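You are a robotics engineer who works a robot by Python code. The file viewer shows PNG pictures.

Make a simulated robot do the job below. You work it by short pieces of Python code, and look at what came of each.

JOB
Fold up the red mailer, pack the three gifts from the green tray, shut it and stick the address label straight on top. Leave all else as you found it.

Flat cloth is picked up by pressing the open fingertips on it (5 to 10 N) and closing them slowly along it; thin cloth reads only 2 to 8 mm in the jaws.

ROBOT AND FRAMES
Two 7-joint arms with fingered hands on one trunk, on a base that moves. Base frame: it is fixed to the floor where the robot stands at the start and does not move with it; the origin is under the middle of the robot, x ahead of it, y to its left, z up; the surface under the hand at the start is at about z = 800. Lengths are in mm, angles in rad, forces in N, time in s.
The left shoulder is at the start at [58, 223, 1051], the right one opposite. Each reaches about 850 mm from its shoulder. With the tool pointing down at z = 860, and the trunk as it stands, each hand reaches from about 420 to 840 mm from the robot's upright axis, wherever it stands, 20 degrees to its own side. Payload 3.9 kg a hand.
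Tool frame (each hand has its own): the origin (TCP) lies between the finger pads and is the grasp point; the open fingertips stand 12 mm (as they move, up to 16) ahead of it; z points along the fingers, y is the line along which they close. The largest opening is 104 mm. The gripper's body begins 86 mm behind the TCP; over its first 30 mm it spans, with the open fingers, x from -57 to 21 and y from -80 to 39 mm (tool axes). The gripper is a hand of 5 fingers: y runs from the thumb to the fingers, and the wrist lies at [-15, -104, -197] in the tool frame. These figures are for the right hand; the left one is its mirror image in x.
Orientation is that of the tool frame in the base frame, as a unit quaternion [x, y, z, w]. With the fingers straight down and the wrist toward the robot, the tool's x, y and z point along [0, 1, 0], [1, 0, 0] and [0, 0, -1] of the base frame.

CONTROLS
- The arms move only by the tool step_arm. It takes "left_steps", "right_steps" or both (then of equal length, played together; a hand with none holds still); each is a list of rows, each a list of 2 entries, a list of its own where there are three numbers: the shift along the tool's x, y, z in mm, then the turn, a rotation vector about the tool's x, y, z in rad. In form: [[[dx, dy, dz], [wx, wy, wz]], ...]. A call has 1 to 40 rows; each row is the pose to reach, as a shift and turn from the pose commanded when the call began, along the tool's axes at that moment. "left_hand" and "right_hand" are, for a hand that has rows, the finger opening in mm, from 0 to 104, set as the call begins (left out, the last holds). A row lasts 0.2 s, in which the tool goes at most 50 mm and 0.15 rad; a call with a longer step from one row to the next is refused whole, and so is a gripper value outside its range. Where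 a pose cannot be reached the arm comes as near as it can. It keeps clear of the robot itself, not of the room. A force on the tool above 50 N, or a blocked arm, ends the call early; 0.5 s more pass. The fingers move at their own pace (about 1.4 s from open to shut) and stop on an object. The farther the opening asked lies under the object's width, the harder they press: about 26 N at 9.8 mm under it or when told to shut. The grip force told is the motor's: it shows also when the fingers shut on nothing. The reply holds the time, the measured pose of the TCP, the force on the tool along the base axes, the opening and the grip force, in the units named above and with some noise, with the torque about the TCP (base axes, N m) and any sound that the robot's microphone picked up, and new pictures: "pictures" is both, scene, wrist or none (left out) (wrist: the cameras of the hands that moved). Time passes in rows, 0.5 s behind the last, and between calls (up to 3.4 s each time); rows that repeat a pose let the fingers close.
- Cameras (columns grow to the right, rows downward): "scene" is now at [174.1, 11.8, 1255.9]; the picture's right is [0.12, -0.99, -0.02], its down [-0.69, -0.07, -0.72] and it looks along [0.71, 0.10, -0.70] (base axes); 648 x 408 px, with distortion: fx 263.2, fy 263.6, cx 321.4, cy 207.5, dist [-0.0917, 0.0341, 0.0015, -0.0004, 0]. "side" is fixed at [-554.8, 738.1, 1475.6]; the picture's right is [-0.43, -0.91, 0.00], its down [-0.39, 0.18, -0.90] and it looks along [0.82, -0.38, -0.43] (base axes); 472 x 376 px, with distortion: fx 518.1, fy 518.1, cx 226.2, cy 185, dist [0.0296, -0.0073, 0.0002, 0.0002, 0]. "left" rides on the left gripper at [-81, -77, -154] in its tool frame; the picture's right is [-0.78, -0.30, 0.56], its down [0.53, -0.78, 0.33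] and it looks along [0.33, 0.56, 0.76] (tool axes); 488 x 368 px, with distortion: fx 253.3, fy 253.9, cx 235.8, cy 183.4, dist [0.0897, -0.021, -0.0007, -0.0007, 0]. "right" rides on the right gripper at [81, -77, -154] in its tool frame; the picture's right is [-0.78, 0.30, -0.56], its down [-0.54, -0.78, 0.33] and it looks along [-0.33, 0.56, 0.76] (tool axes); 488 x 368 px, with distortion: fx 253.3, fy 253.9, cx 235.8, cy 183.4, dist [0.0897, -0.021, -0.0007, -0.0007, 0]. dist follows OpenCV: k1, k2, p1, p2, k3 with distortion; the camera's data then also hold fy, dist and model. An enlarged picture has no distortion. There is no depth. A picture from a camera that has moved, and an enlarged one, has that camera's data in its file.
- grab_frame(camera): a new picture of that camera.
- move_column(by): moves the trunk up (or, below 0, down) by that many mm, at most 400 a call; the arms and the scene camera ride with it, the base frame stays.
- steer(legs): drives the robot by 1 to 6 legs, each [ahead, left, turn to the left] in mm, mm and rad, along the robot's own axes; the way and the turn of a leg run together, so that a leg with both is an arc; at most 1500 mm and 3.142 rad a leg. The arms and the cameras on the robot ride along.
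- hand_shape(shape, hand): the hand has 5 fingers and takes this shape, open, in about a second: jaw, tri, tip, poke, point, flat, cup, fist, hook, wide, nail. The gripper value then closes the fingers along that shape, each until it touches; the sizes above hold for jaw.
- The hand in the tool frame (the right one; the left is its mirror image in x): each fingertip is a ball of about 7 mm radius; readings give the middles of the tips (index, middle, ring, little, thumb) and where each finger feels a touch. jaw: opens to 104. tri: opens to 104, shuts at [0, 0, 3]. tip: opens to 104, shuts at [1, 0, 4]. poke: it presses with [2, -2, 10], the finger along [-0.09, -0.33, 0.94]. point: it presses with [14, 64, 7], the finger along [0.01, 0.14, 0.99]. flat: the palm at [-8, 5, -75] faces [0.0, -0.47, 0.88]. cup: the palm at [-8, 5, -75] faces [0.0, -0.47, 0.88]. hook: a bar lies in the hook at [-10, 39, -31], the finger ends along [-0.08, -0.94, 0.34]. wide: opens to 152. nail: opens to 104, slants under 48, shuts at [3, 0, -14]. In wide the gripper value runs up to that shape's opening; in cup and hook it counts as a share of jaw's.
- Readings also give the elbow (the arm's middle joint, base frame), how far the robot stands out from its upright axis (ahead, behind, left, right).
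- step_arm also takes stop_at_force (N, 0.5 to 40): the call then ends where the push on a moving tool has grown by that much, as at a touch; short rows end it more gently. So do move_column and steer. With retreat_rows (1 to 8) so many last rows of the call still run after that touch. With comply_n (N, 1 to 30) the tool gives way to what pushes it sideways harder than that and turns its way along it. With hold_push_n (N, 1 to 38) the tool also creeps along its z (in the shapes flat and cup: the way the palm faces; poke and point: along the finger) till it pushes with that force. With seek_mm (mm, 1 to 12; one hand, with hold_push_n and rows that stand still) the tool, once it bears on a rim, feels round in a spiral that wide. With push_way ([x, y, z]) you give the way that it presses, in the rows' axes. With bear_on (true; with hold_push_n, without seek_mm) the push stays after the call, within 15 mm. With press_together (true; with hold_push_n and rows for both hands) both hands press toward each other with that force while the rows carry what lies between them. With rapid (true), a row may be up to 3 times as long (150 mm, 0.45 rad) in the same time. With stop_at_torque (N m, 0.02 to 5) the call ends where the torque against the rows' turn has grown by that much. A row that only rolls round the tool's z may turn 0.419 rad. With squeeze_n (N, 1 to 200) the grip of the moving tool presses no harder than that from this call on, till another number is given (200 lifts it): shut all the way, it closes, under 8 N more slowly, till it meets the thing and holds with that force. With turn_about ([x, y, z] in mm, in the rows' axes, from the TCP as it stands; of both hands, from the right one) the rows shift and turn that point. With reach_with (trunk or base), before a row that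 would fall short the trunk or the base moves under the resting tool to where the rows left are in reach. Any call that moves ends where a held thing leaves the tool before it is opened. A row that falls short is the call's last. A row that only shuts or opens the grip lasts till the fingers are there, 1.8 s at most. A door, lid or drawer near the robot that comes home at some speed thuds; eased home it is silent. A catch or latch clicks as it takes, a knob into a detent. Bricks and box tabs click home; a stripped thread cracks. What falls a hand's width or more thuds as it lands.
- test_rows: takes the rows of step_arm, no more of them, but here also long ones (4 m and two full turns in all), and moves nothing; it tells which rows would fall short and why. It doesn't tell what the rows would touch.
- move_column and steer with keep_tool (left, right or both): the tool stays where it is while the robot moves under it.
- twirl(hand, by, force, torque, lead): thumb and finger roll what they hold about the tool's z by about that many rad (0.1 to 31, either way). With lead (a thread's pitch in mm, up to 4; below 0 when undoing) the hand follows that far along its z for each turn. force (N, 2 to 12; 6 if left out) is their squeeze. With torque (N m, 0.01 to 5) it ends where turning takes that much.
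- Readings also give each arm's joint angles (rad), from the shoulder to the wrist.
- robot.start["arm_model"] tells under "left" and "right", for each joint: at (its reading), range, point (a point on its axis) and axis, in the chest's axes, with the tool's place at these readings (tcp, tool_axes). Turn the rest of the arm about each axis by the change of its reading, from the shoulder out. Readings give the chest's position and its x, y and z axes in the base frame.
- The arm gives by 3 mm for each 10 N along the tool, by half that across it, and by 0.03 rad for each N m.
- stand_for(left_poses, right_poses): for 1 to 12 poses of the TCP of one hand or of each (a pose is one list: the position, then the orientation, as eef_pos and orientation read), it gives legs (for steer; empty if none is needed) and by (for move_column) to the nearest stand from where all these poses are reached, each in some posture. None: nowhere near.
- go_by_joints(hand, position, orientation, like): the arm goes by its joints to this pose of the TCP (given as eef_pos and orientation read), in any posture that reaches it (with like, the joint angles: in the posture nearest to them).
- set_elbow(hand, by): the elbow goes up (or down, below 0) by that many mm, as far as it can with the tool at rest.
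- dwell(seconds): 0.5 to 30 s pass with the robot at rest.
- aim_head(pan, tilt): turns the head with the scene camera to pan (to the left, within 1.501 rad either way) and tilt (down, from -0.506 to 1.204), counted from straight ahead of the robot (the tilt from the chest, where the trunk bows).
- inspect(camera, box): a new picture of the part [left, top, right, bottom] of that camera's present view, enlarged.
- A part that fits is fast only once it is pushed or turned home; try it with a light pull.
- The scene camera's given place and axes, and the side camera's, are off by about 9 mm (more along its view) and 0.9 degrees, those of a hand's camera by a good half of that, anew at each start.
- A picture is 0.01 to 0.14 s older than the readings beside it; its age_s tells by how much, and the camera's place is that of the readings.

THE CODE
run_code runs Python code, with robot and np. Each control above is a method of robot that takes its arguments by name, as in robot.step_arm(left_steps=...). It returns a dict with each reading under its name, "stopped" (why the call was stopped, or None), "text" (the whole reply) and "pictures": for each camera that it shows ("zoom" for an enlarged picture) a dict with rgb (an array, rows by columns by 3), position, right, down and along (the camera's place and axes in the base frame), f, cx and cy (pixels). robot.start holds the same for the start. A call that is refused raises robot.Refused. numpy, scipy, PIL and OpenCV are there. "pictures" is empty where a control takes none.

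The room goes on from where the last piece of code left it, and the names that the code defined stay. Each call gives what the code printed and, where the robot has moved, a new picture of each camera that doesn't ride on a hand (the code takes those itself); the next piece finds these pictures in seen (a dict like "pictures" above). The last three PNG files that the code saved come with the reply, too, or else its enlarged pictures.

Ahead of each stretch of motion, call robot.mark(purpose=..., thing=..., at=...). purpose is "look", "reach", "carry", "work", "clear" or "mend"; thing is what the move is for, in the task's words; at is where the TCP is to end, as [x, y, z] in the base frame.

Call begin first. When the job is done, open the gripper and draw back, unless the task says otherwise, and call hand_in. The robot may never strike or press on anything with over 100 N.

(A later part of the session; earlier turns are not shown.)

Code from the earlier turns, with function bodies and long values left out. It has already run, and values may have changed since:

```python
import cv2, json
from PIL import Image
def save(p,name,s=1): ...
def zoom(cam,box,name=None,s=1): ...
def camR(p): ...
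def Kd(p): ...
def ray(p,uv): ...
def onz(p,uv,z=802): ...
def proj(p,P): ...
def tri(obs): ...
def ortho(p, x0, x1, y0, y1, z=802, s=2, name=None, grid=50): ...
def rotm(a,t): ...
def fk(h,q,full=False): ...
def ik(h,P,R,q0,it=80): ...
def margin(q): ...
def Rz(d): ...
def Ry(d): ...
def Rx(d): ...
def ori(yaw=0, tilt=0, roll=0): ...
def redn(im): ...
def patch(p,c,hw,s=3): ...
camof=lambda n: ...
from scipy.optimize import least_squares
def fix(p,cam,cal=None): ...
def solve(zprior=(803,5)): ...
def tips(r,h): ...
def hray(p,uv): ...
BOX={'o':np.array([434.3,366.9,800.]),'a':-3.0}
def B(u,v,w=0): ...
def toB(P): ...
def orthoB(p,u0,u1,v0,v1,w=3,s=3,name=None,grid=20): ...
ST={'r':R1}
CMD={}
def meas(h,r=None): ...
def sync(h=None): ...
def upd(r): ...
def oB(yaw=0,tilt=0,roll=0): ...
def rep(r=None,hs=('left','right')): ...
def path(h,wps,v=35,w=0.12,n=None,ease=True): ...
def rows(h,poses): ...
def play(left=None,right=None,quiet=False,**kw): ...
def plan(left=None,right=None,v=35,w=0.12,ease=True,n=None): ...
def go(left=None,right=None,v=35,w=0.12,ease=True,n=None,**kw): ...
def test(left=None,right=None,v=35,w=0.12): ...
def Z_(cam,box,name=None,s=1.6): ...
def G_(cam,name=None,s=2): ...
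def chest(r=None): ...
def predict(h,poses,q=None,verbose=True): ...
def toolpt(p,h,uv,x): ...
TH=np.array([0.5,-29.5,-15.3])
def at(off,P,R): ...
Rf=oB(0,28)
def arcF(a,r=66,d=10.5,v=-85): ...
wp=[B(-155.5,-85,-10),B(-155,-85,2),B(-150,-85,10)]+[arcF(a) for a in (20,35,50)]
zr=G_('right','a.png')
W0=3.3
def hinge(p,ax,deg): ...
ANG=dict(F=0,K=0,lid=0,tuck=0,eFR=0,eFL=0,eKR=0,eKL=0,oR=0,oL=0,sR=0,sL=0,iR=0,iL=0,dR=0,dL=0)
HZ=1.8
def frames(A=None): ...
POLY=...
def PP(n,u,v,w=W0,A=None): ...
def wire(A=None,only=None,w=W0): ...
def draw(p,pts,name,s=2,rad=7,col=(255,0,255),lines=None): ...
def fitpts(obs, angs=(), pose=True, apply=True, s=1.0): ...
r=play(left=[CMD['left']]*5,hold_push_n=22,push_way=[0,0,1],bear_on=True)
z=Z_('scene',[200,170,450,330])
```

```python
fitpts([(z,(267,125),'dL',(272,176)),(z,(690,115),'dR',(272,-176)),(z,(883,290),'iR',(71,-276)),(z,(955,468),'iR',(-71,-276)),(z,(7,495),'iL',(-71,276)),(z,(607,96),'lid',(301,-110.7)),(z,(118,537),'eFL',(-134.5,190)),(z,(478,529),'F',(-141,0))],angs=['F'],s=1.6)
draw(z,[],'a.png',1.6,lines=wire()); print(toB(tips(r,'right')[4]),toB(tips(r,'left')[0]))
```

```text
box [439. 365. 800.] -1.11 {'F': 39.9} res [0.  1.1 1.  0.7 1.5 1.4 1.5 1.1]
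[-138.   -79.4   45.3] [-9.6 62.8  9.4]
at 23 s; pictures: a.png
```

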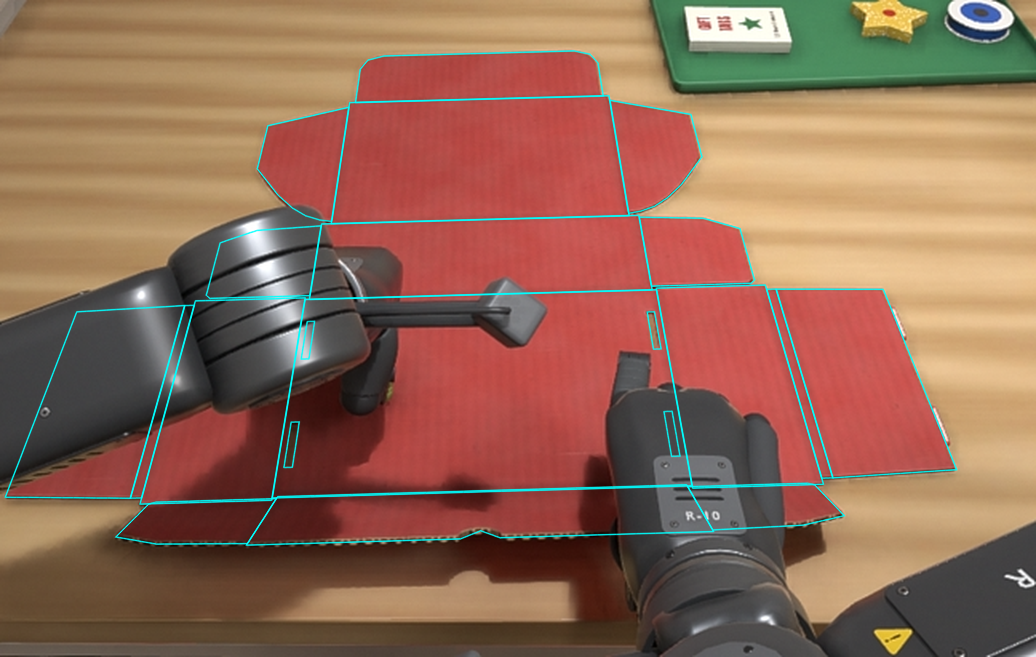

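```python
def arcF(a,r=66,d=9,v=-79.4):
    a=np.radians(a); return B(-76.5-r*np.cos(a)-d*np.sin(a),v,HZ+r*np.sin(a)-d*np.cos(a))
robot.mark(purpose='work',thing='fold up the front wall of the red mailer',at=at(TH,arcF(115),Rf)[0].tolist())
wp=[arcF(a,np.interp(a,[40,115],[73.5,64.5]),np.interp(a,[40,60],[6.5,9])) for a in (50,60,70,80,90,100,108,115)]
r=go(right=[at(TH,p,Rf) for p in wp],v=10); print(r['left_force'],toB(tips(r,'right')[4]))
ANG['F']=115
z=Z_('scene',[200,170,450,330]); draw(z,[],'a.png',1.6,lines=wire()); zr=G_('right'); draw(zr,[],'b.png',2,lines=wire(only=['F','eFR','eFL']));
```

```text
right tcpB [-30.  -80.8  69.9] F [-9.9 -3.   7.8] w 43.4 g 0.1 elbB [-218.4 -383.7  268.5] marg 0.43
  > left_touch: [[-4.5, 8.0, 10.8], -, -, -, [-1.6, -53.2, -54.0]]
  > right_touch: [-, -, -, -, [-2.6, -23.4, -6.4]]
  > right joints allow a turn about the tool's z of: [1.222, -1.571]
[7.3, 1.7, 21.1] [-62.7 -80.3  69.5]
at 26 s; pictures: scene, side, a.png, b.png
```

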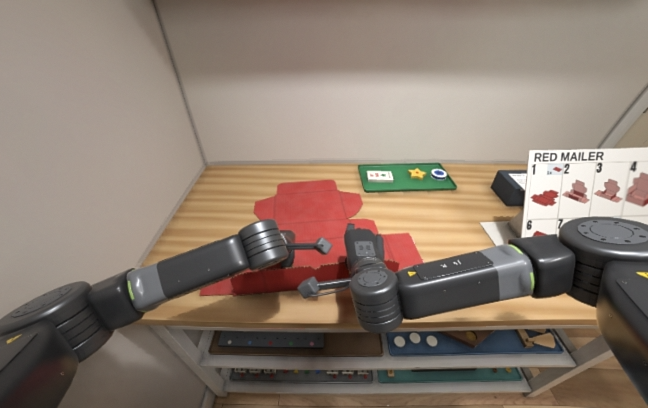

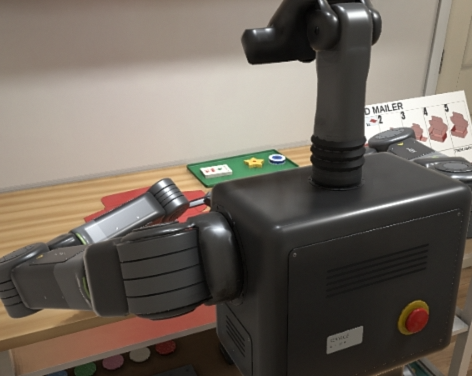

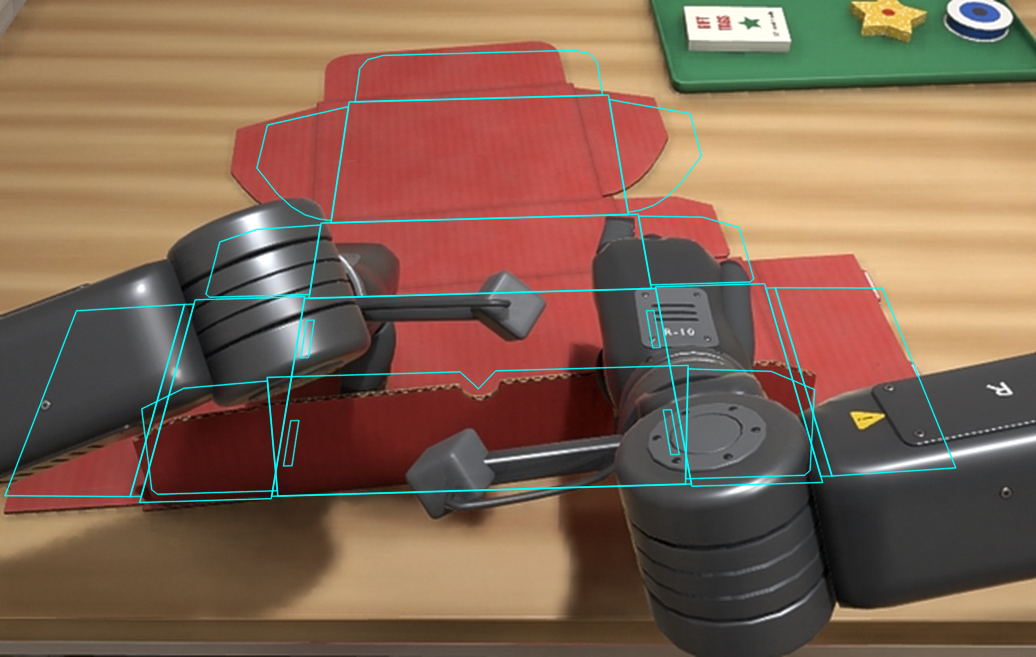

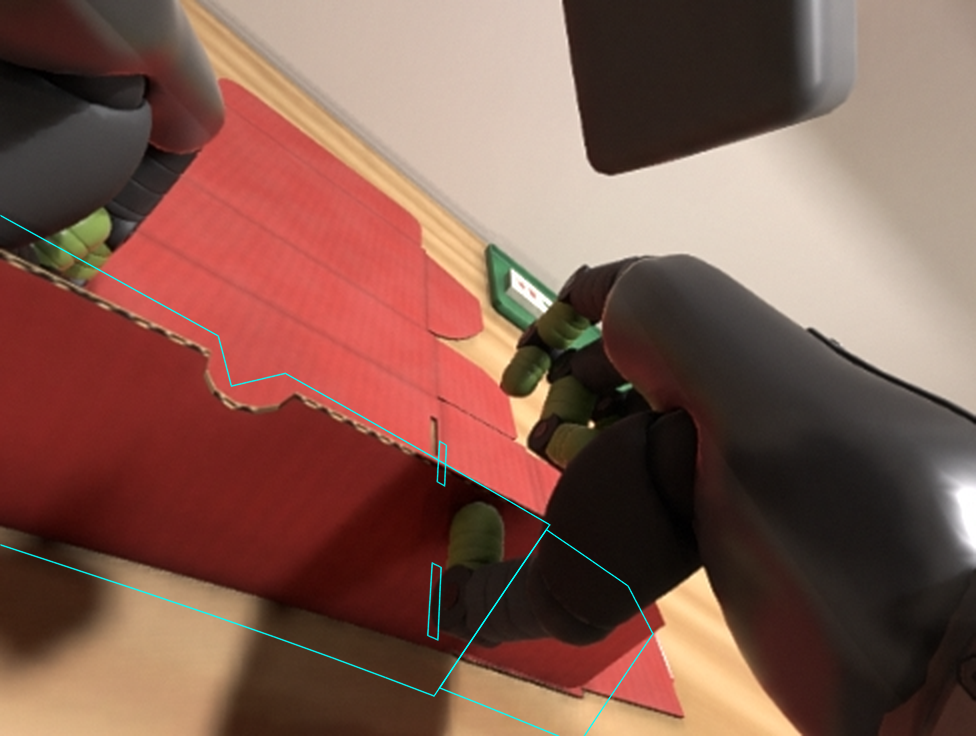

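```python
fitpts([(z,(237,129),'dL',(272,176)),(z,(655,98),'dR',(272,-176)),(z,(853,255),'iR',(71,-276)),(z,(5,513),'iL',(-71,276)),(z,(573,84),'lid',(301,-110.7)),(z,(318,103),'lid',(301,110.7)),(z,(476,396),'F',(-141,0)),(zr,(255*0.8,408*0.8),'F',(-141,0))],angs=['F'],s=1.6)
print(toB(tips(r,'right')[4]))
robot.mark(purpose='clear',thing='front wall of the red mailer',at=at(TH,B(-135,-90,60),Rf)[0].tolist())
r=go(right=[at(TH,B(-100,-90,68),Rf),at(TH,B(-135,-90,62),Rf)],v=18); print(r['left_force'],toB(tips(r,'right')[4]))
z=Z_('scene',[200,170,450,330]); draw(z,[],'a.png',1.6,lines=wire()); zr=G_('right'); draw(zr,[],'b.png',2,lines=wire(only=['F','eFR','eFL']));
```

```text
box [448.8 367.4 800. ] 3.57 {'F': 95.7} res [0.5 0.9 1.5 0.8 1.3 1.  3.9 5. ]
[-79.  -76.7  69.5]
right tcpB [-103.1  -94.7   61.8] F [-0.3  0.2 -0.7] w 43.6 g 0.1 elbB [-273.1 -382.5  260.5] marg 0.24
  > left_touch: [[-4.0, 8.6, 11.0], -, -, -, -]
  > right joints allow a turn about the tool's z of: [0.873, -1.571]
[1.4, 4.0, 22.6] [-137.4  -90.5   61.2]
at 28 s; pictures: scene, side, a.png, b.png
```

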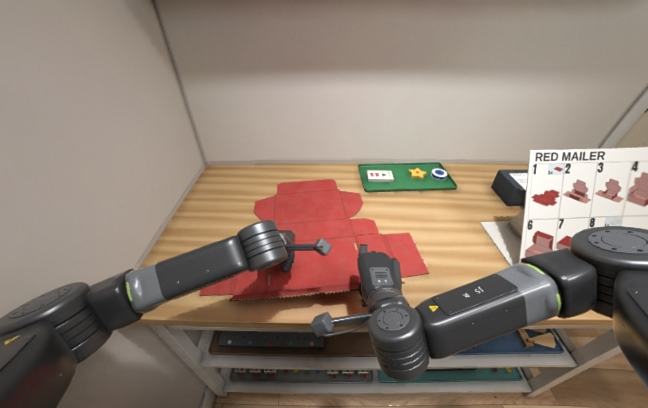

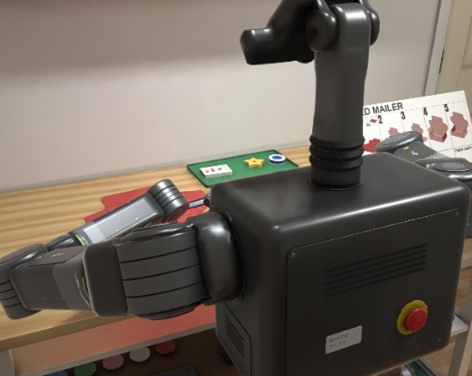

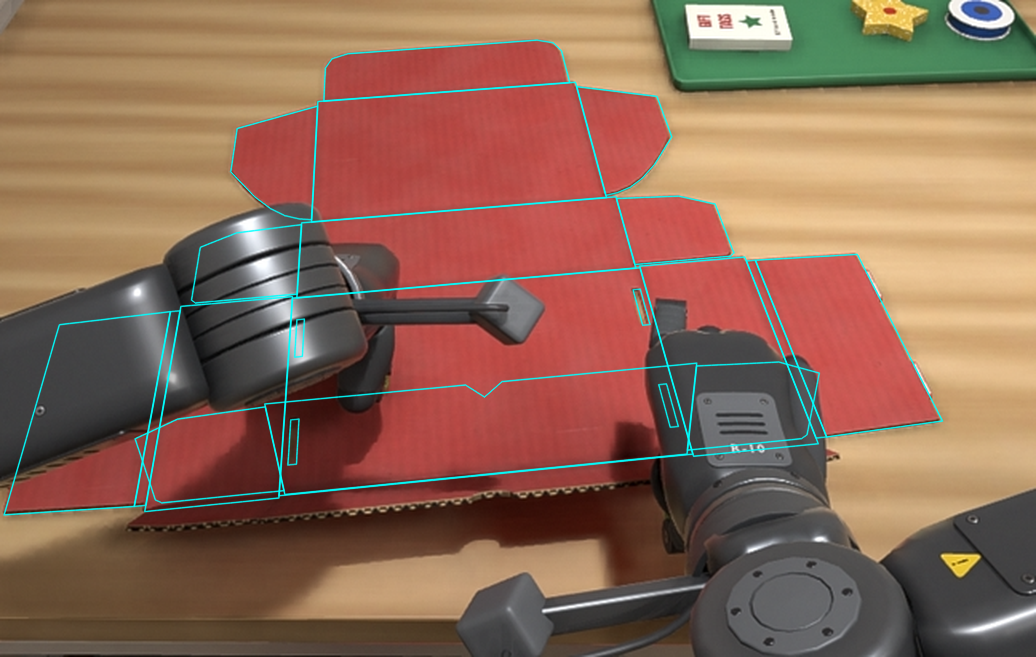

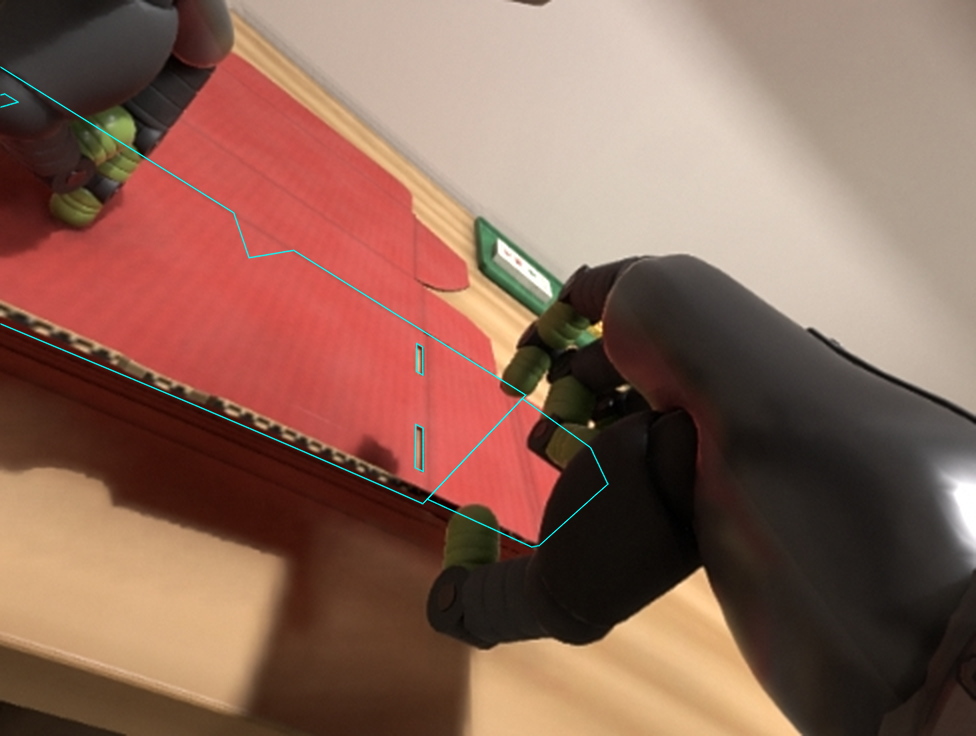

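```python
ANG['F']=55
fitpts([(z,(128,528),'eFL',(-134.5,190)),(z,(839,455),'eFR',(-134.5,-190)),(z,(486,493),'F',(-141,0))],angs=['F'],pose=False,s=1.6)
print(r['left_fingertips'],r['left_orientation'],toB(tips(r,'left')))
zz=Z_('right',[0,0,170,135]); draw(zz,tips(r,'left'),'a.png',2)
zz=Z_('left',[100,180,300,350]); draw(zz,tips(r,'left'),'b.png',2);
```

```text
box [448.8 367.4 800. ] 3.57 {'F': 47.7} res [0.9 1.6 3.8]
[[-2.1, 4.3, 3.8], [8.5, -3.9, -47.1], [25.6, -7.0, -56.0], [37.5, -8.5, -60.6], [-6.1, -4.1, -41.0]] [0.724, 0.689, 0.008, 0.011] [[ -9.2  63.1   9.3]
 [-17.5  74.9  59.9]
 [-18.9  92.3  68.7]
 [-19.2 104.3  73.2]
 [-19.2  60.3  53.9]]
at 28 s; pictures: a.png, b.png
```

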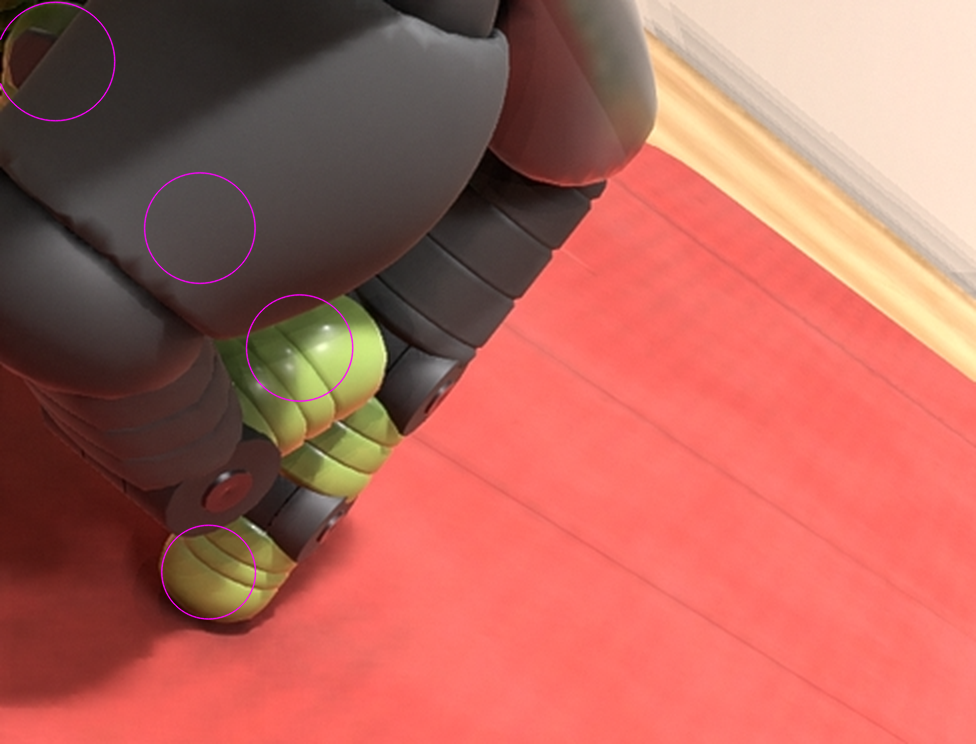

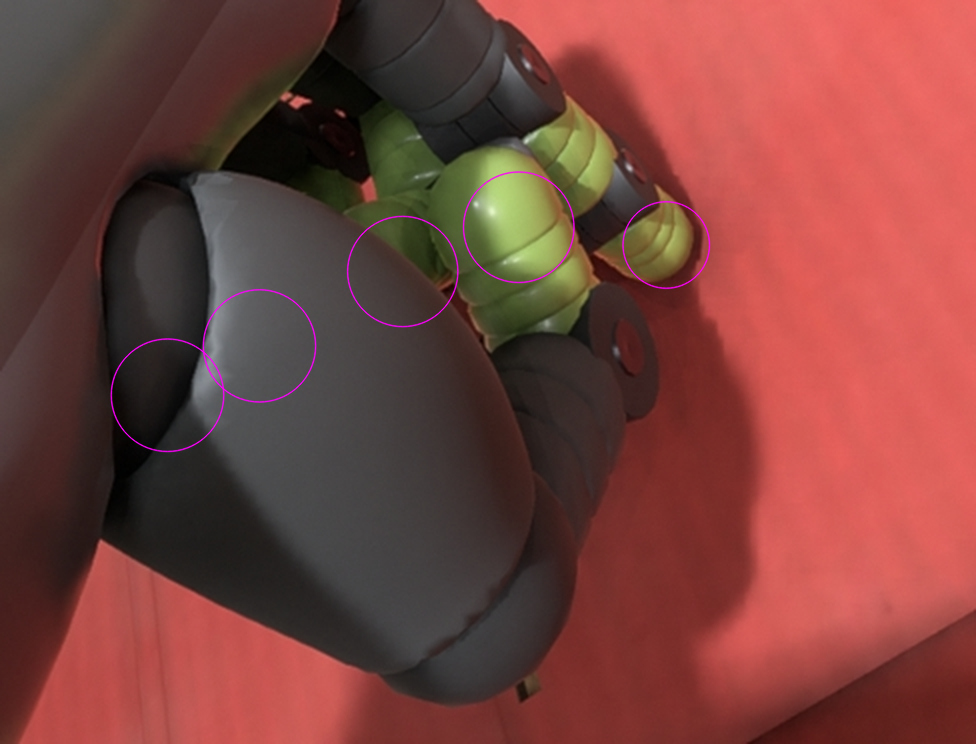

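```python
def chain(a,b,r0,r1=None,step=None):
    a=np.array(a,float);b=np.array(b,float);r1=r0 if r1 is None else r1
    n=max(2,int(np.linalg.norm(b-a)/(step or min(r0,r1)*0.8))+1)
    return [(*(a+(b-a)*t),r0+(r1-r0)*t) for t in np.linspace(0,1,n)]
MCP=np.array([[8,22,-76],[-11,24,-77],[-28,21,-79],[-44,14,-83]],float)
def finger(m,t,L=(44,24,18),k=0.75):
    d=t[1:]-m[1:]; D=np.linalg.norm(d); best=None
    for p in np.linspace(0,2.0,81):
        v=np.array([L[0]+L[1]*np.cos(p)+L[2]*np.cos(p*(1+k)),L[1]*np.sin(p)+L[2]*np.sin(p*(1+k))]); e=abs(np.linalg.norm(v)-D)
        if best is None or e<best[0]: best=(e,p,v)
    _,p,v=best; a=np.arctan2(d[1],d[0])-np.arctan2(v[1],v[0])
    p1=m[1:]+L[0]*np.array([np.cos(a),np.sin(a)]); p2=p1+L[1]*np.array([np.cos(a+p),np.sin(a+p)])
    return np.r_[m[0]+(t[0]-m[0])*.5,p1],np.r_[m[0]+(t[0]-m[0])*.8,p2]
def handmodel(ft,h):
    ft=np.array(ft,float).copy()
    if h=='left': ft[:,0]*=-1
    S={}
    S['wrist']=[(-15,-104,-197,52)]+chain((-15,-80,-165),(-15,-55,-132),36,31)
    S['palm']=sum([chain((x*0.6-6,-38,-112),(x,m[1]-6,m[2]-4),18,14) for x,m in zip((7,-10,-27,-43),MCP)],[])
    S['cam']=[(85,-84,-163.5,19)]+chain((85,-84,-163.5),(10,-75,-155),9)
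    for i,n in enumerate(['idx','mid','ring','lit']):
        L=(44,24,18) if i<3 else (36,20,17)
        p1,p2=finger(MCP[i],ft[i],L); S[n]=chain(MCP[i],p1,9.5,9)+chain(p1,p2,9,8.5)+chain(p2,ft[i],8.5,7)[:-1]; S[n+'T']=[(*ft[i],7)]
    t=ft[4]; c=np.array([0,-33,-100.])
    if t[2]<-30: m=np.array([0,-43,-55.]); ip=np.array([-3,-24,-30.])
    elif t[2]<-8: ip=t+[0,-21,-15]; m=np.array([0,ip[1]*0.6-24,-61.])
    else:
        f=np.clip((-t[1]-8)/52,0,1); ip=t+[0,-12+10*f,-22-3*f]; m=np.array([0,-36-17*f,-53.])
    S['th']=chain(c,m,18,12)+chain(m,ip,11,9.5)+chain(ip,t,9,7.5)[:-1]; S['thT']=[(*t,7.5)]
    names=[n for n in S for _ in S[n]]; A=np.array([s for n in S for s in S[n]],float)
    if h=='left': A[:,0]*=-1
    return A,np.array(names)
def hw(h,pose,ft=None):
    A,n=handmodel(ft if ft is not None else ST['r'][h+'_fingertips'],h); return A[:,:3]@pose[1].T+pose[0],A[:,3],n
def drawhand(p,name,s=2,hs=('left','right')):
    im=draw(p,[],None,s)
    for h in hs:
        X,rr,n=hw(h,meas(h))
        for x,q in zip(X,rr):
            Q=camR(p)@(x-p['position'])
            if Q[2]>30 and np.hypot(Q[0],Q[1])<1.5*Q[2]:
                uv=(proj(p,x)[0]+0.5)*s; cv2.circle(im,(int(uv[0]),int(uv[1])),int(q*p['f']/Q[2]*s),(255,255,0),1,cv2.LINE_AA)
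    Image.fromarray(im).save(name)
drawhand(Z_('scene',[220,200,450,385]),'a.png',1.6); drawhand(G_('right'),'b.png',2); drawhand(G_('left'),'c.png',2,hs=('left',))
```

```text
at 28 s; pictures: a.png, b.png, c.png
```

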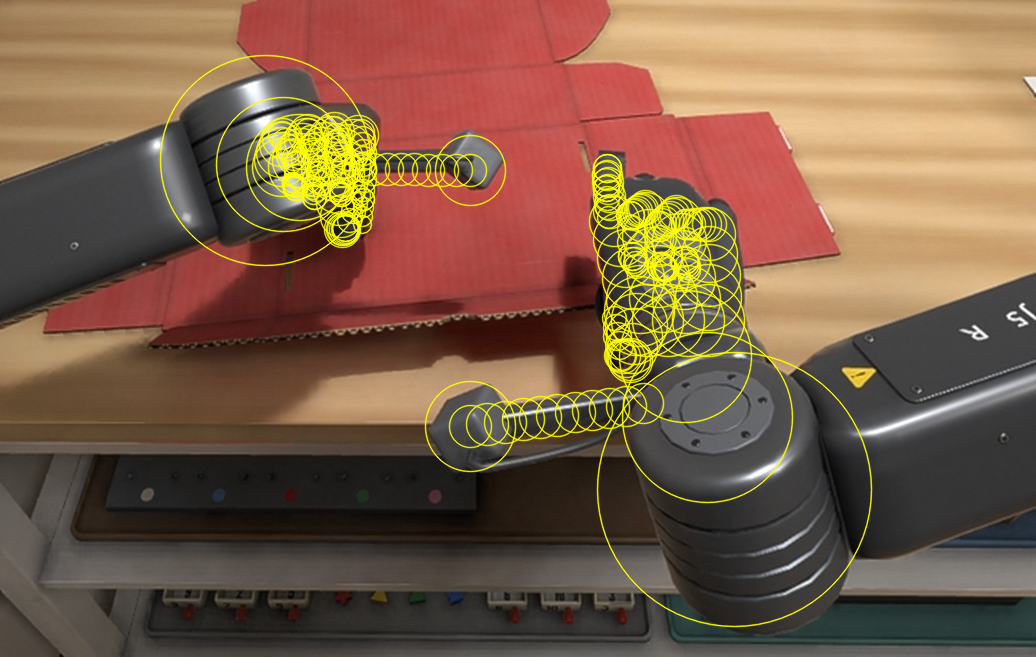

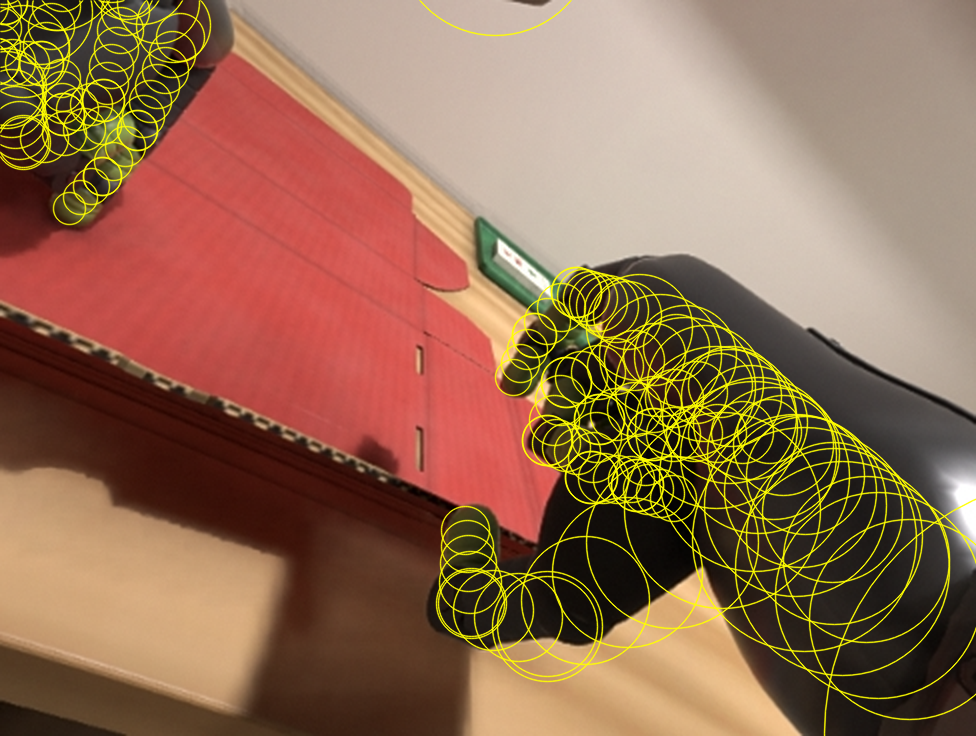

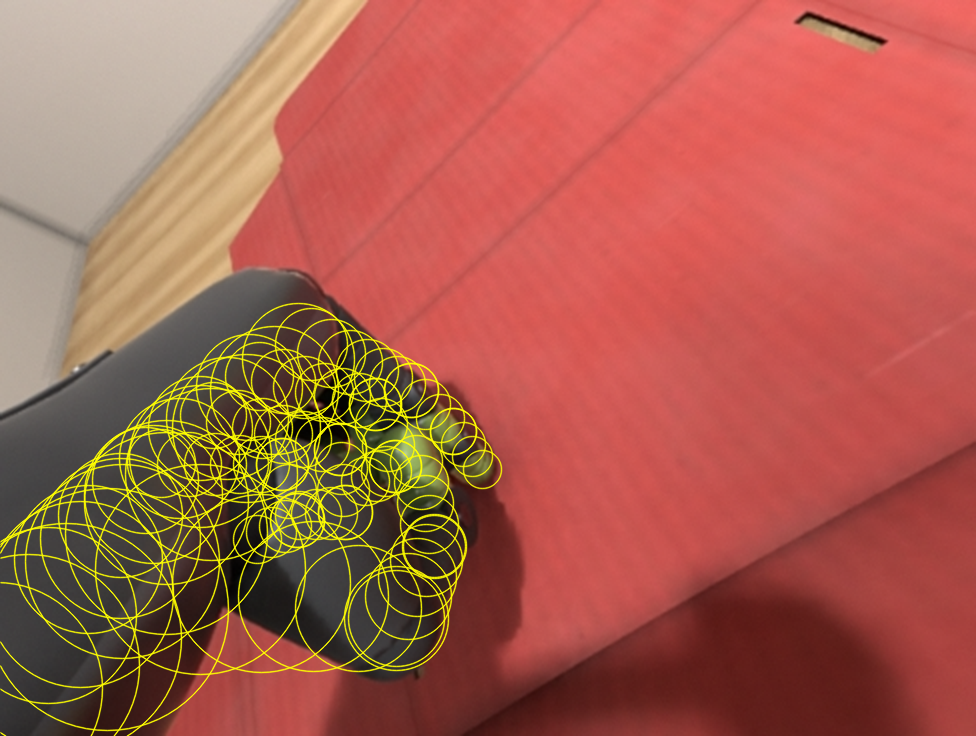

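```python
MCP=np.array([[9,26,-77],[-11,28,-78],[-28,25,-80],[-44,18,-84]],float)
_hm=handmodel; _cache={}
def handmodel(ft,h):
    key=(h,np.round(np.array(ft,float)).tobytes())
    if key not in _cache:
        A,n=_hm(ft,h); A=A.copy(); m=n=='palm'; A[m,1]+=3; A[m,3]+=2; _cache[key]=(A,n)
    return _cache[key]
def polyd(Q,pg):
    pg=np.array(pg,float); a=pg; b=np.roll(pg,-1,0); d=b-a
    t=np.clip(((Q[:,None,:2]-a)*d).sum(2)/(d*d).sum(1),0,1); dist=np.linalg.norm(Q[:,None,:2]-a-t[...,None]*d,axis=2).min(1)
    c=((a[:,1]>Q[:,None,1])!=(b[:,1]>Q[:,None,1]))&(Q[:,None,0]<d[:,0]*(Q[:,None,1]-a[:,1])/(d[:,1]+1e-9)+a[:,0])
    dist[c.sum(1)%2==1]=0
    return np.hypot(dist,np.maximum(np.abs(Q[:,2]-HZ)-1.5,0))
def clear(h,pose,A=None,ft=None,skip=(),lim=12,table=True):
    X,rr,nm=hw(h,pose,ft); Xb=toB(X); T=frames(A); out={}
    for n,pg in POLY.items():
        Q=(Xb-T[n][:3,3])@T[n][:3,:3]; d=polyd(Q,pg)-rr
        for g in set(nm[d<lim]):
            if g not in skip: out[g+'/'+n]=d[nm==g].min()
    if table:
        d=np.where(X[:,0]>283-0.052*(360-X[:,1]),X[:,2]-800.3-rr,99)
        for g in set(nm[d<lim]):
            if g not in skip: out[g+'/table']=d[nm==g].min()
    return out
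def hh(pl,pr,ftl=None,ftr=None):
    a,ra,na=hw('left',pl,ftl); b,rb,nb=hw('right',pr,ftr); D=np.linalg.norm(a[:,None]-b,axis=2)-ra[:,None]-rb; i,j=np.unravel_index(D.argmin(),D.shape)
    return round(float(D[i,j])),str(na[i]),str(nb[j])
def sweep(h,poses,As=None,ft=None,skip=(),lim=10,other=None,fto=None):
    out={};m=(999,)
    for i,p in enumerate(poses):
        for k,v in clear(h,p,As[i] if As else None,ft,skip,lim).items():
            if k not in out or v<out[k][0]: out[k]=(round(float(v),1),i)
        if other is not None:
            o=other[i] if isinstance(other,list) else other
            x=hh(p,o,ft,fto) if h=='left' else hh(o,p,fto,ft)
            if x[0]<m[0]: m=x+(i,)
    print(h,dict(sorted(out.items(),key=lambda kv:kv[1][0])),'hands',m if other is not None else '')
ANG['F']=49
for yl,vl,yr,vr in [(-45,30,30,-60),(-45,30,20,-60),(-30,40,20,-70),(-45,20,25,-55)]:
    HL=(B(42,vl,13),oB(yl,0)); aa=list(range(55,140,10))+[140]
    ps=[at(TH,arcF(a,66-(a-55)*0.09,9,vr),oB(yr,28-(a-55)*0.15)) for a in aa]
    print(yl,vl,yr,vr); sweep('right',ps,[{'F':a} for a in aa],skip=('thT',),other=HL); sweep('left',[HL]*len(aa),[{'F':a} for a in aa],skip=('idxT','idx'))
    predict('left',path('left',[HL])); predict('right',path('right',ps))
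```

```text
-45 30 30 -60
right {'th/F': (4.6, 0)} hands (16, 'palm', 'idx', 9)
left {} hands 
left elbow v max/min 377 357 w min 191 end [-202.5  357.3  216.9] min marg 0.68 err 0.0
right elbow v max/min -364 -419 w min 264 end [-254.4 -363.7  358.2] min marg 0.25 err 0.0
-45 30 20 -60
right {'th/F': (5.1, 0)} hands (21, 'palm', 'idx', 9)
left {} hands 
left elbow v max/min 377 357 w min 191 end [-202.5  357.3  216.9] min marg 0.68 err 0.0
right elbow v max/min -367 -405 w min 263 end [-254.6 -366.7  332. ] min marg 0.26 err 0.0
-30 40 20 -70
right {'th/F': (5.1, 0)} hands (37, 'cam', 'palm', 3)
left {} hands 
left elbow v max/min 375 359 w min 191 end [-206.4  359.1  208.9] min marg 0.68 err 0.0
right elbow v max/min -373 -413 w min 264 end [-258.8 -373.3  334.9] min marg 0.25 err 0.0
-45 20 25 -55
right {'th/F': (4.9, 0)} hands (7, 'palm', 'idx', 9)
left {} hands 
left elbow v max/min 376 349 w min 190 end [-199.9  349.2  216.2] min marg 0.68 err 0.0
right elbow v max/min -363 -407 w min 263 end [-252.8 -362.9  343.7] min marg 0.25 err 0.0
at 28 s; pictures: none, as the robot has not moved
```

```python
sync()
robot.mark(purpose='reach',thing='base of the red mailer',at=B(42,33,13).tolist())
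P=CMD['left'][0]
r=go(left=[(P+[0,0,16],CMD['left'][1]),(B(20,48,36),oB(-25,0)),(B(42,33,25),oB(-45,0))],right=[at(TH,arcF(44,70,12,-62),oB(20,28))],v=20,w=0.13)
sync()
robot.mark(purpose='work',thing='hold the base of the red mailer',at=B(42,33,13).tolist())
r=play(left=[CMD['left']]*8,hold_push_n=24,push_way=[0,0,1],bear_on=True); print(toB(tips(r,'left')[0]), toB(tips(r,'right')[4]))
z=Z_('scene',[200,170,450,330]); draw(z,[],'a.png',1.6,lines=wire());
```

```text
left tcpB [39.2 31.5 12.6] F [0.  1.9 2.6] w 0.0 g 0.0 elbB [-206.8  355.8  212.6] marg 0.89
right tcpB [-104.   -51.7   40.9] F [-0.6  0.3 -0.3] w 43.6 g 0.0 elbB [-286.8 -409.6  281.3] marg 0.28
  > left_touch: [[-4.8, 2.2, 10.0], -, -, -, -]
  > left joints allow a turn about the tool's z of: [1.222, -2.443]
  > right joints allow a turn about the tool's z of: [1.571, -4.189]
left tcpB [39.7 30.6 12.2] F [-0.7  2.9 23.6] w 0.0 g 0.0 elbB [-205.5  354.8  209.5] marg 0.88
  > left_touch: [[-5.3, 0.1, 8.7], -, -, -, -]
  > left joints allow a turn about the tool's z of: [1.222, -2.443]
[34.8 30.8 10.2] [-138.   -61.6   41.6]
at 32 s; pictures: scene, side, a.png
```

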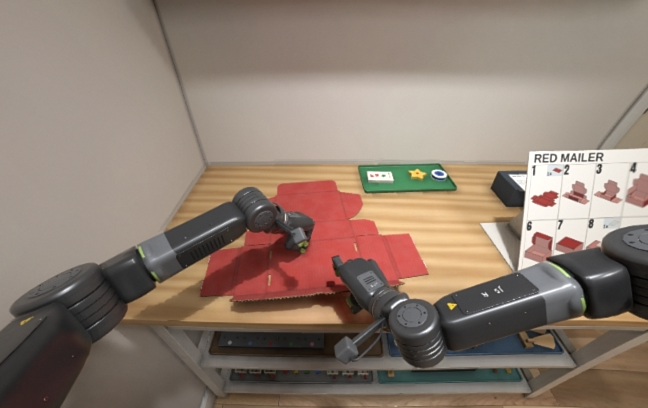

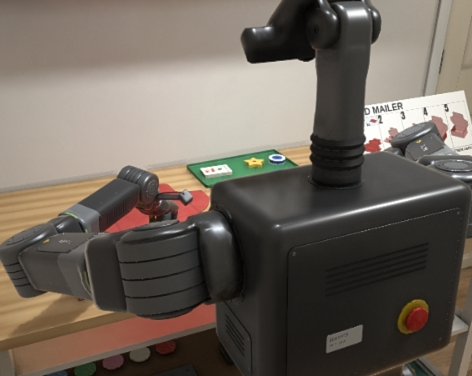

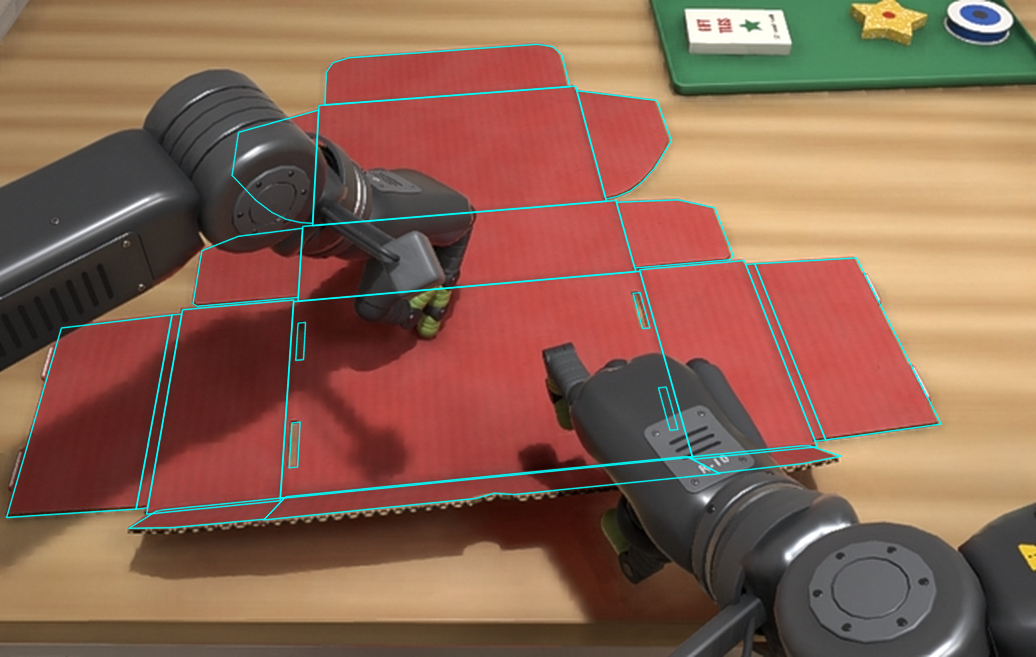

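```python
sync('right')
aa=list(range(52,138,12))+[138]
ps=[at(TH,arcF(a,np.interp(a,[50,138],[69,61]),9.5,-62),oB(20,np.interp(a,[50,138],[28,20]))) for a in aa]
sweep('right',ps,[{'F':a} for a in aa],skip=('thT',),other=meas('left'))
robot.mark(purpose='work',thing='fold up the front wall of the red mailer',at=ps[-1][0].tolist())
r=go(right=ps,v=12); print(toB(tips(r,'right')[4]),r['left_force'])
ANG['F']=137
z=Z_('scene',[200,170,450,330]); draw(z,[],'a.png',1.6,lines=wire()); zr=G_('right'); draw(zr,[],'b.png',2,lines=wire(only=['F','eFR','eFL']));
```

```text
right {'th/F': (5.3, 0)} hands (27, 'palm', 'idx', 8)
right tcpB [ -6.  -50.6  48.6] F [-3.8  0.1  2.4] w 43.5 g 0.0 elbB [-260.2 -377.3  319.9] marg 0.55
  > left_touch: [[-5.4, 2.7, 10.1], -, -, -, -]
  > right_touch: [-, -, -, -, [-2.5, -24.0, -7.5]]
  > right joints allow a turn about the tool's z of: [2.269, -5.934]
[-38.4 -62.1  53. ] [-4.2, 5.0, 23.9]
at 34 s; pictures: scene, side, a.png, b.png
```

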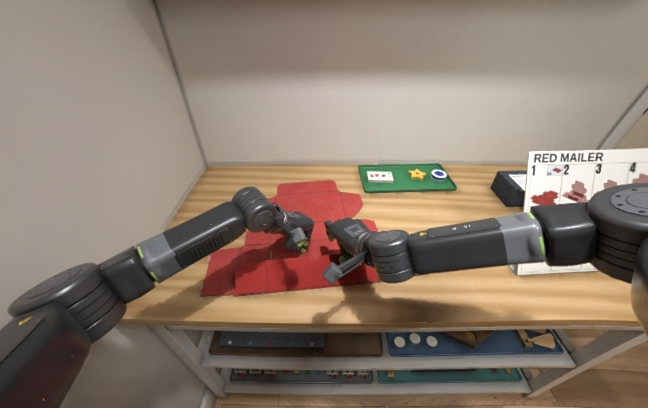

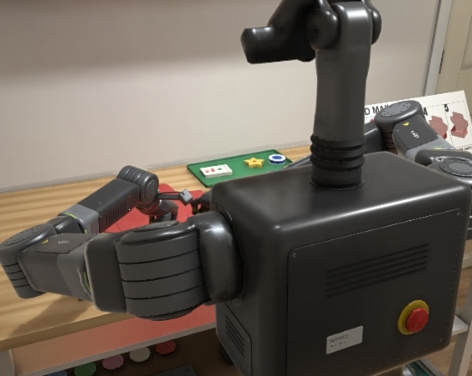

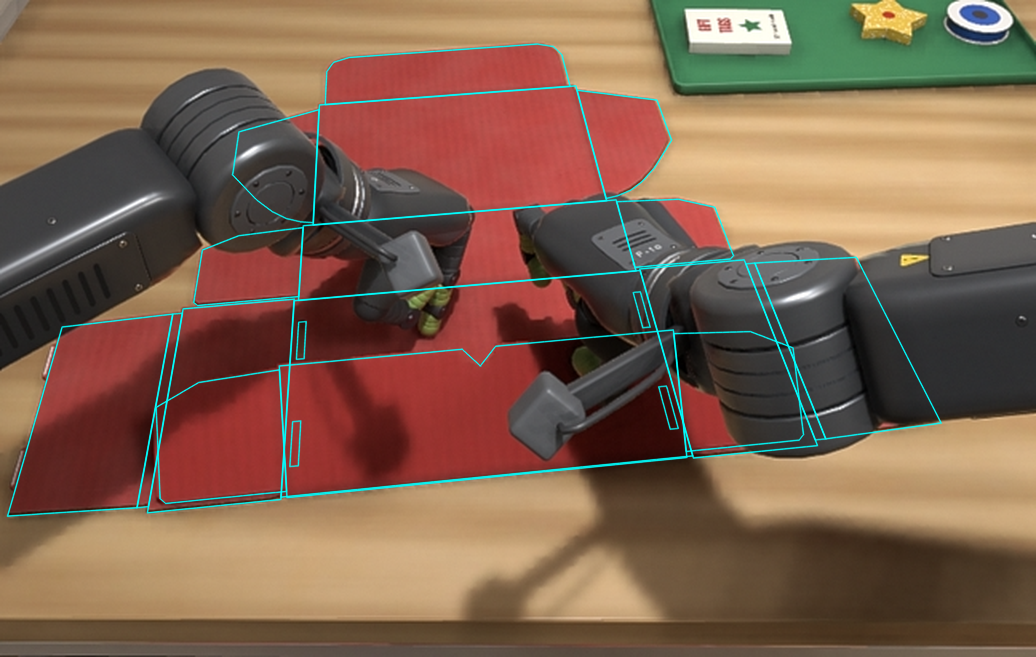

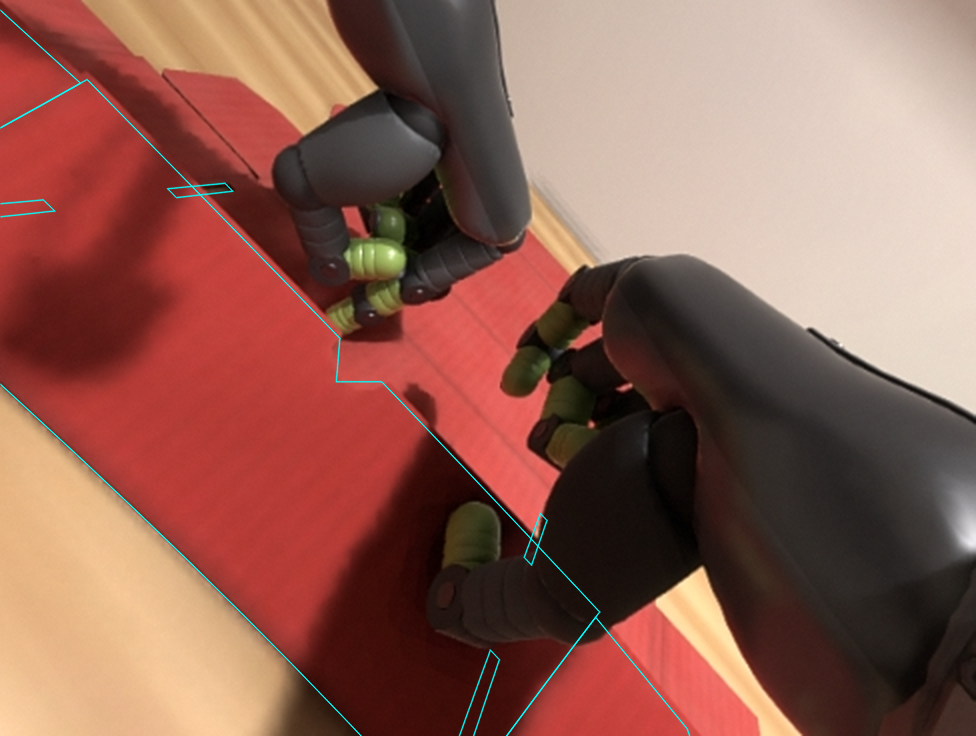

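```python
ps=[at(TH,arcF(a,r_,d_,-62),oB(20,22)) for a,r_,d_ in [(125,62,9.5),(110,64,9.5),(95,66,9.5),(80,69,10),(68,74,12)]]
robot.mark(purpose='clear',thing='front wall of the red mailer',at=ps[-1][0].tolist())
r=go(right=ps,v=18); print(toB(tips(r,'right')[4]),r['left_force'])
ANG['F']=88
z=Z_('scene',[200,170,450,330]); draw(z,[],'a.png',1.6,lines=wire()); zr=G_('right'); draw(zr,[],'b.png',2,lines=wire(only=['F','eFR','eFL']));
```

```text
right tcpB [-81.9 -52.   63.9] F [ 0.5 -0.1 -0.3] w 43.4 g 0.0 elbB [-279.  -402.8  318.4] marg 0.34
  > left_touch: [[-4.8, 3.2, 9.8], -, -, -, -]
  > right joints allow a turn about the tool's z of: [1.745, -4.363]
[-114.3  -63.4   67.2] [-5.6, 7.2, 24.1]
at 37 s; pictures: scene, side, a.png, b.png
```

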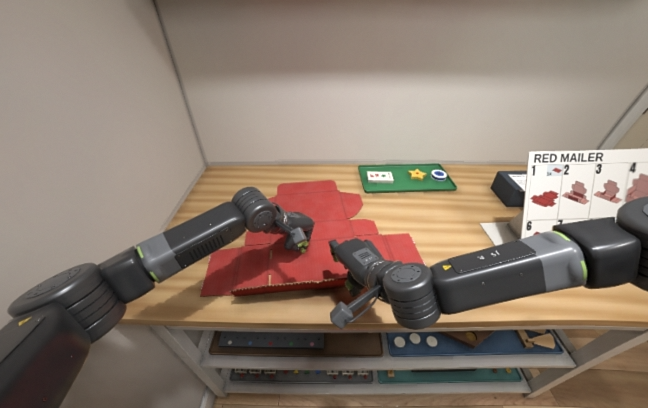

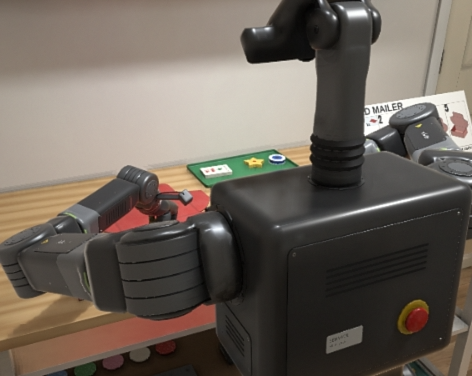

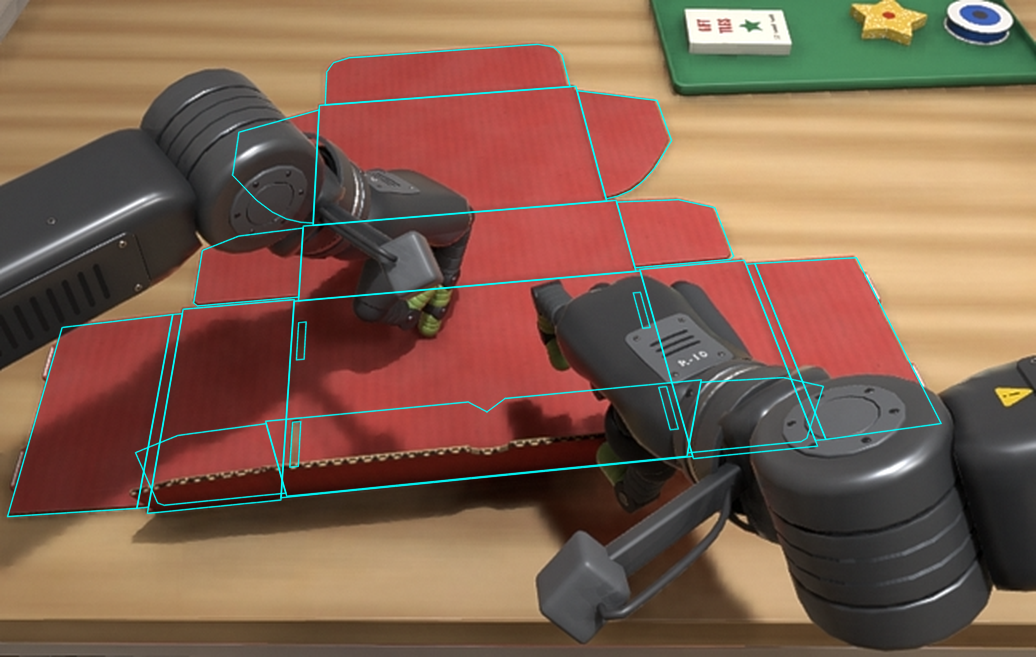

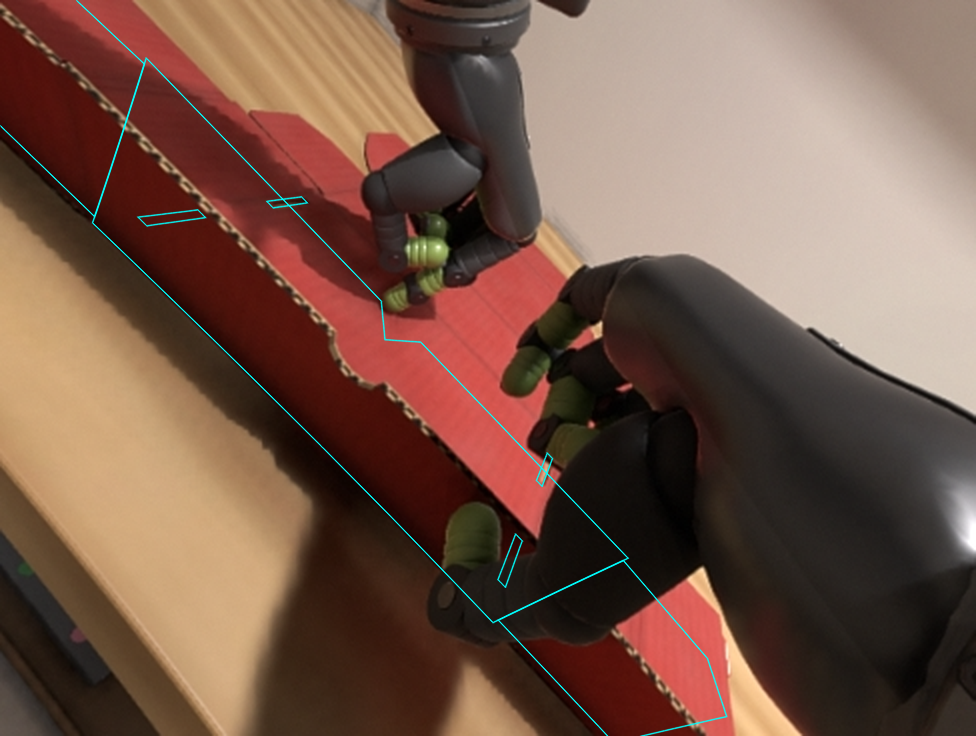

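```python
ANG['F']=70
fitpts([(z,(131,493),'eFL',(-134.5,190)),(z,(486,450),'F',(-141,0))],angs=['F'],pose=False,s=1.6)
aa=list(range(76,168,13))+[168]
ps=[at(TH,arcF(a,np.interp(a,[70,168],[70,61]),9.5,np.interp(a,[70,168],[-63,-66])),oB(np.interp(a,[70,168],[20,8]),np.interp(a,[70,168],[22,14]))) for a in aa]
sweep('right',ps,[{'F':a} for a in aa],skip=('thT',),other=meas('left')); sweep('left',[meas('left')]*len(aa),[{'F':a} for a in aa],skip=('idxT','idx'))
```

```text
box [448.8 367.4 800. ] 3.57 {'F': 67.0} res [1.5 2.6]
right {'th/F': (4.2, 8)} hands (15, 'cam', 'cam', 8)
left {} hands
at 37 s; pictures: none, as the robot has not moved
```

```python
ps=[at(TH,arcF(a,np.interp(a,[70,168],[70,62]),9.5,np.interp(a,[70,168],[-63,-66])),oB(np.interp(a,[70,168],[20,12]),np.interp(a,[70,168],[22,15]))) for a in aa]
sweep('right',ps,[{'F':a} for a in aa],skip=('thT',),other=meas('left'))
robot.mark(purpose='work',thing='crease the front wall of the red mailer',at=ps[-1][0].tolist())
r=go(right=ps[:-3],v=16,ease=False)
r=go(right=ps[-3:],v=5,ease=False,stop_at_force=7); print(toB(tips(r,'right')[4]),r['left_force'])
ANG['F']=167
z=Z_('scene',[200,170,450,330]); draw(z,[],'a.png',1.6,lines=wire()); zr=G_('right'); draw(zr,[],'b.png',2,lines=wire(only=['F','eFR','eFL']));
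```

```text
right {'th/F': (4.1, 8)} hands (24, 'cam', 'cam', 8)
right tcpB [ -0.7 -57.4  43.9] F [-5.1 -0.1  4.3] w 43.9 g 0.0 elbB [-251.4 -365.3  326.8] marg 0.55
  > left_touch: [[-4.4, 10.9, 13.5], -, -, -, -]
  > right_touch: [-, -, -, -, [-1.7, -25.0, -7.3]]
  > right joints allow a turn about the tool's z of: [2.269, -6.283]
right tcpB [  1.1 -57.8  43.7] F [-5.9 -1.2  4.8] w 43.1 g 0.0 elbB [-252.5 -364.8  328.3] marg 0.56
  > left_touch: [[-4.6, 8.2, 12.2], -, -, -, -]
  > right_touch: [-, -, -, -, [-2.4, -24.4, -5.6]]
  > right joints allow a turn about the tool's z of: [2.269, -6.283]
  > stopped in row 3 (right hand): the force on the tool changed by as much as was asked; the commanded pose now lies on the row's line, as far along as the tool got
[-31.9 -65.3  50.5] [3.6, -0.2, 21.6]
at 40 s; pictures: scene, side, a.png, b.png
```

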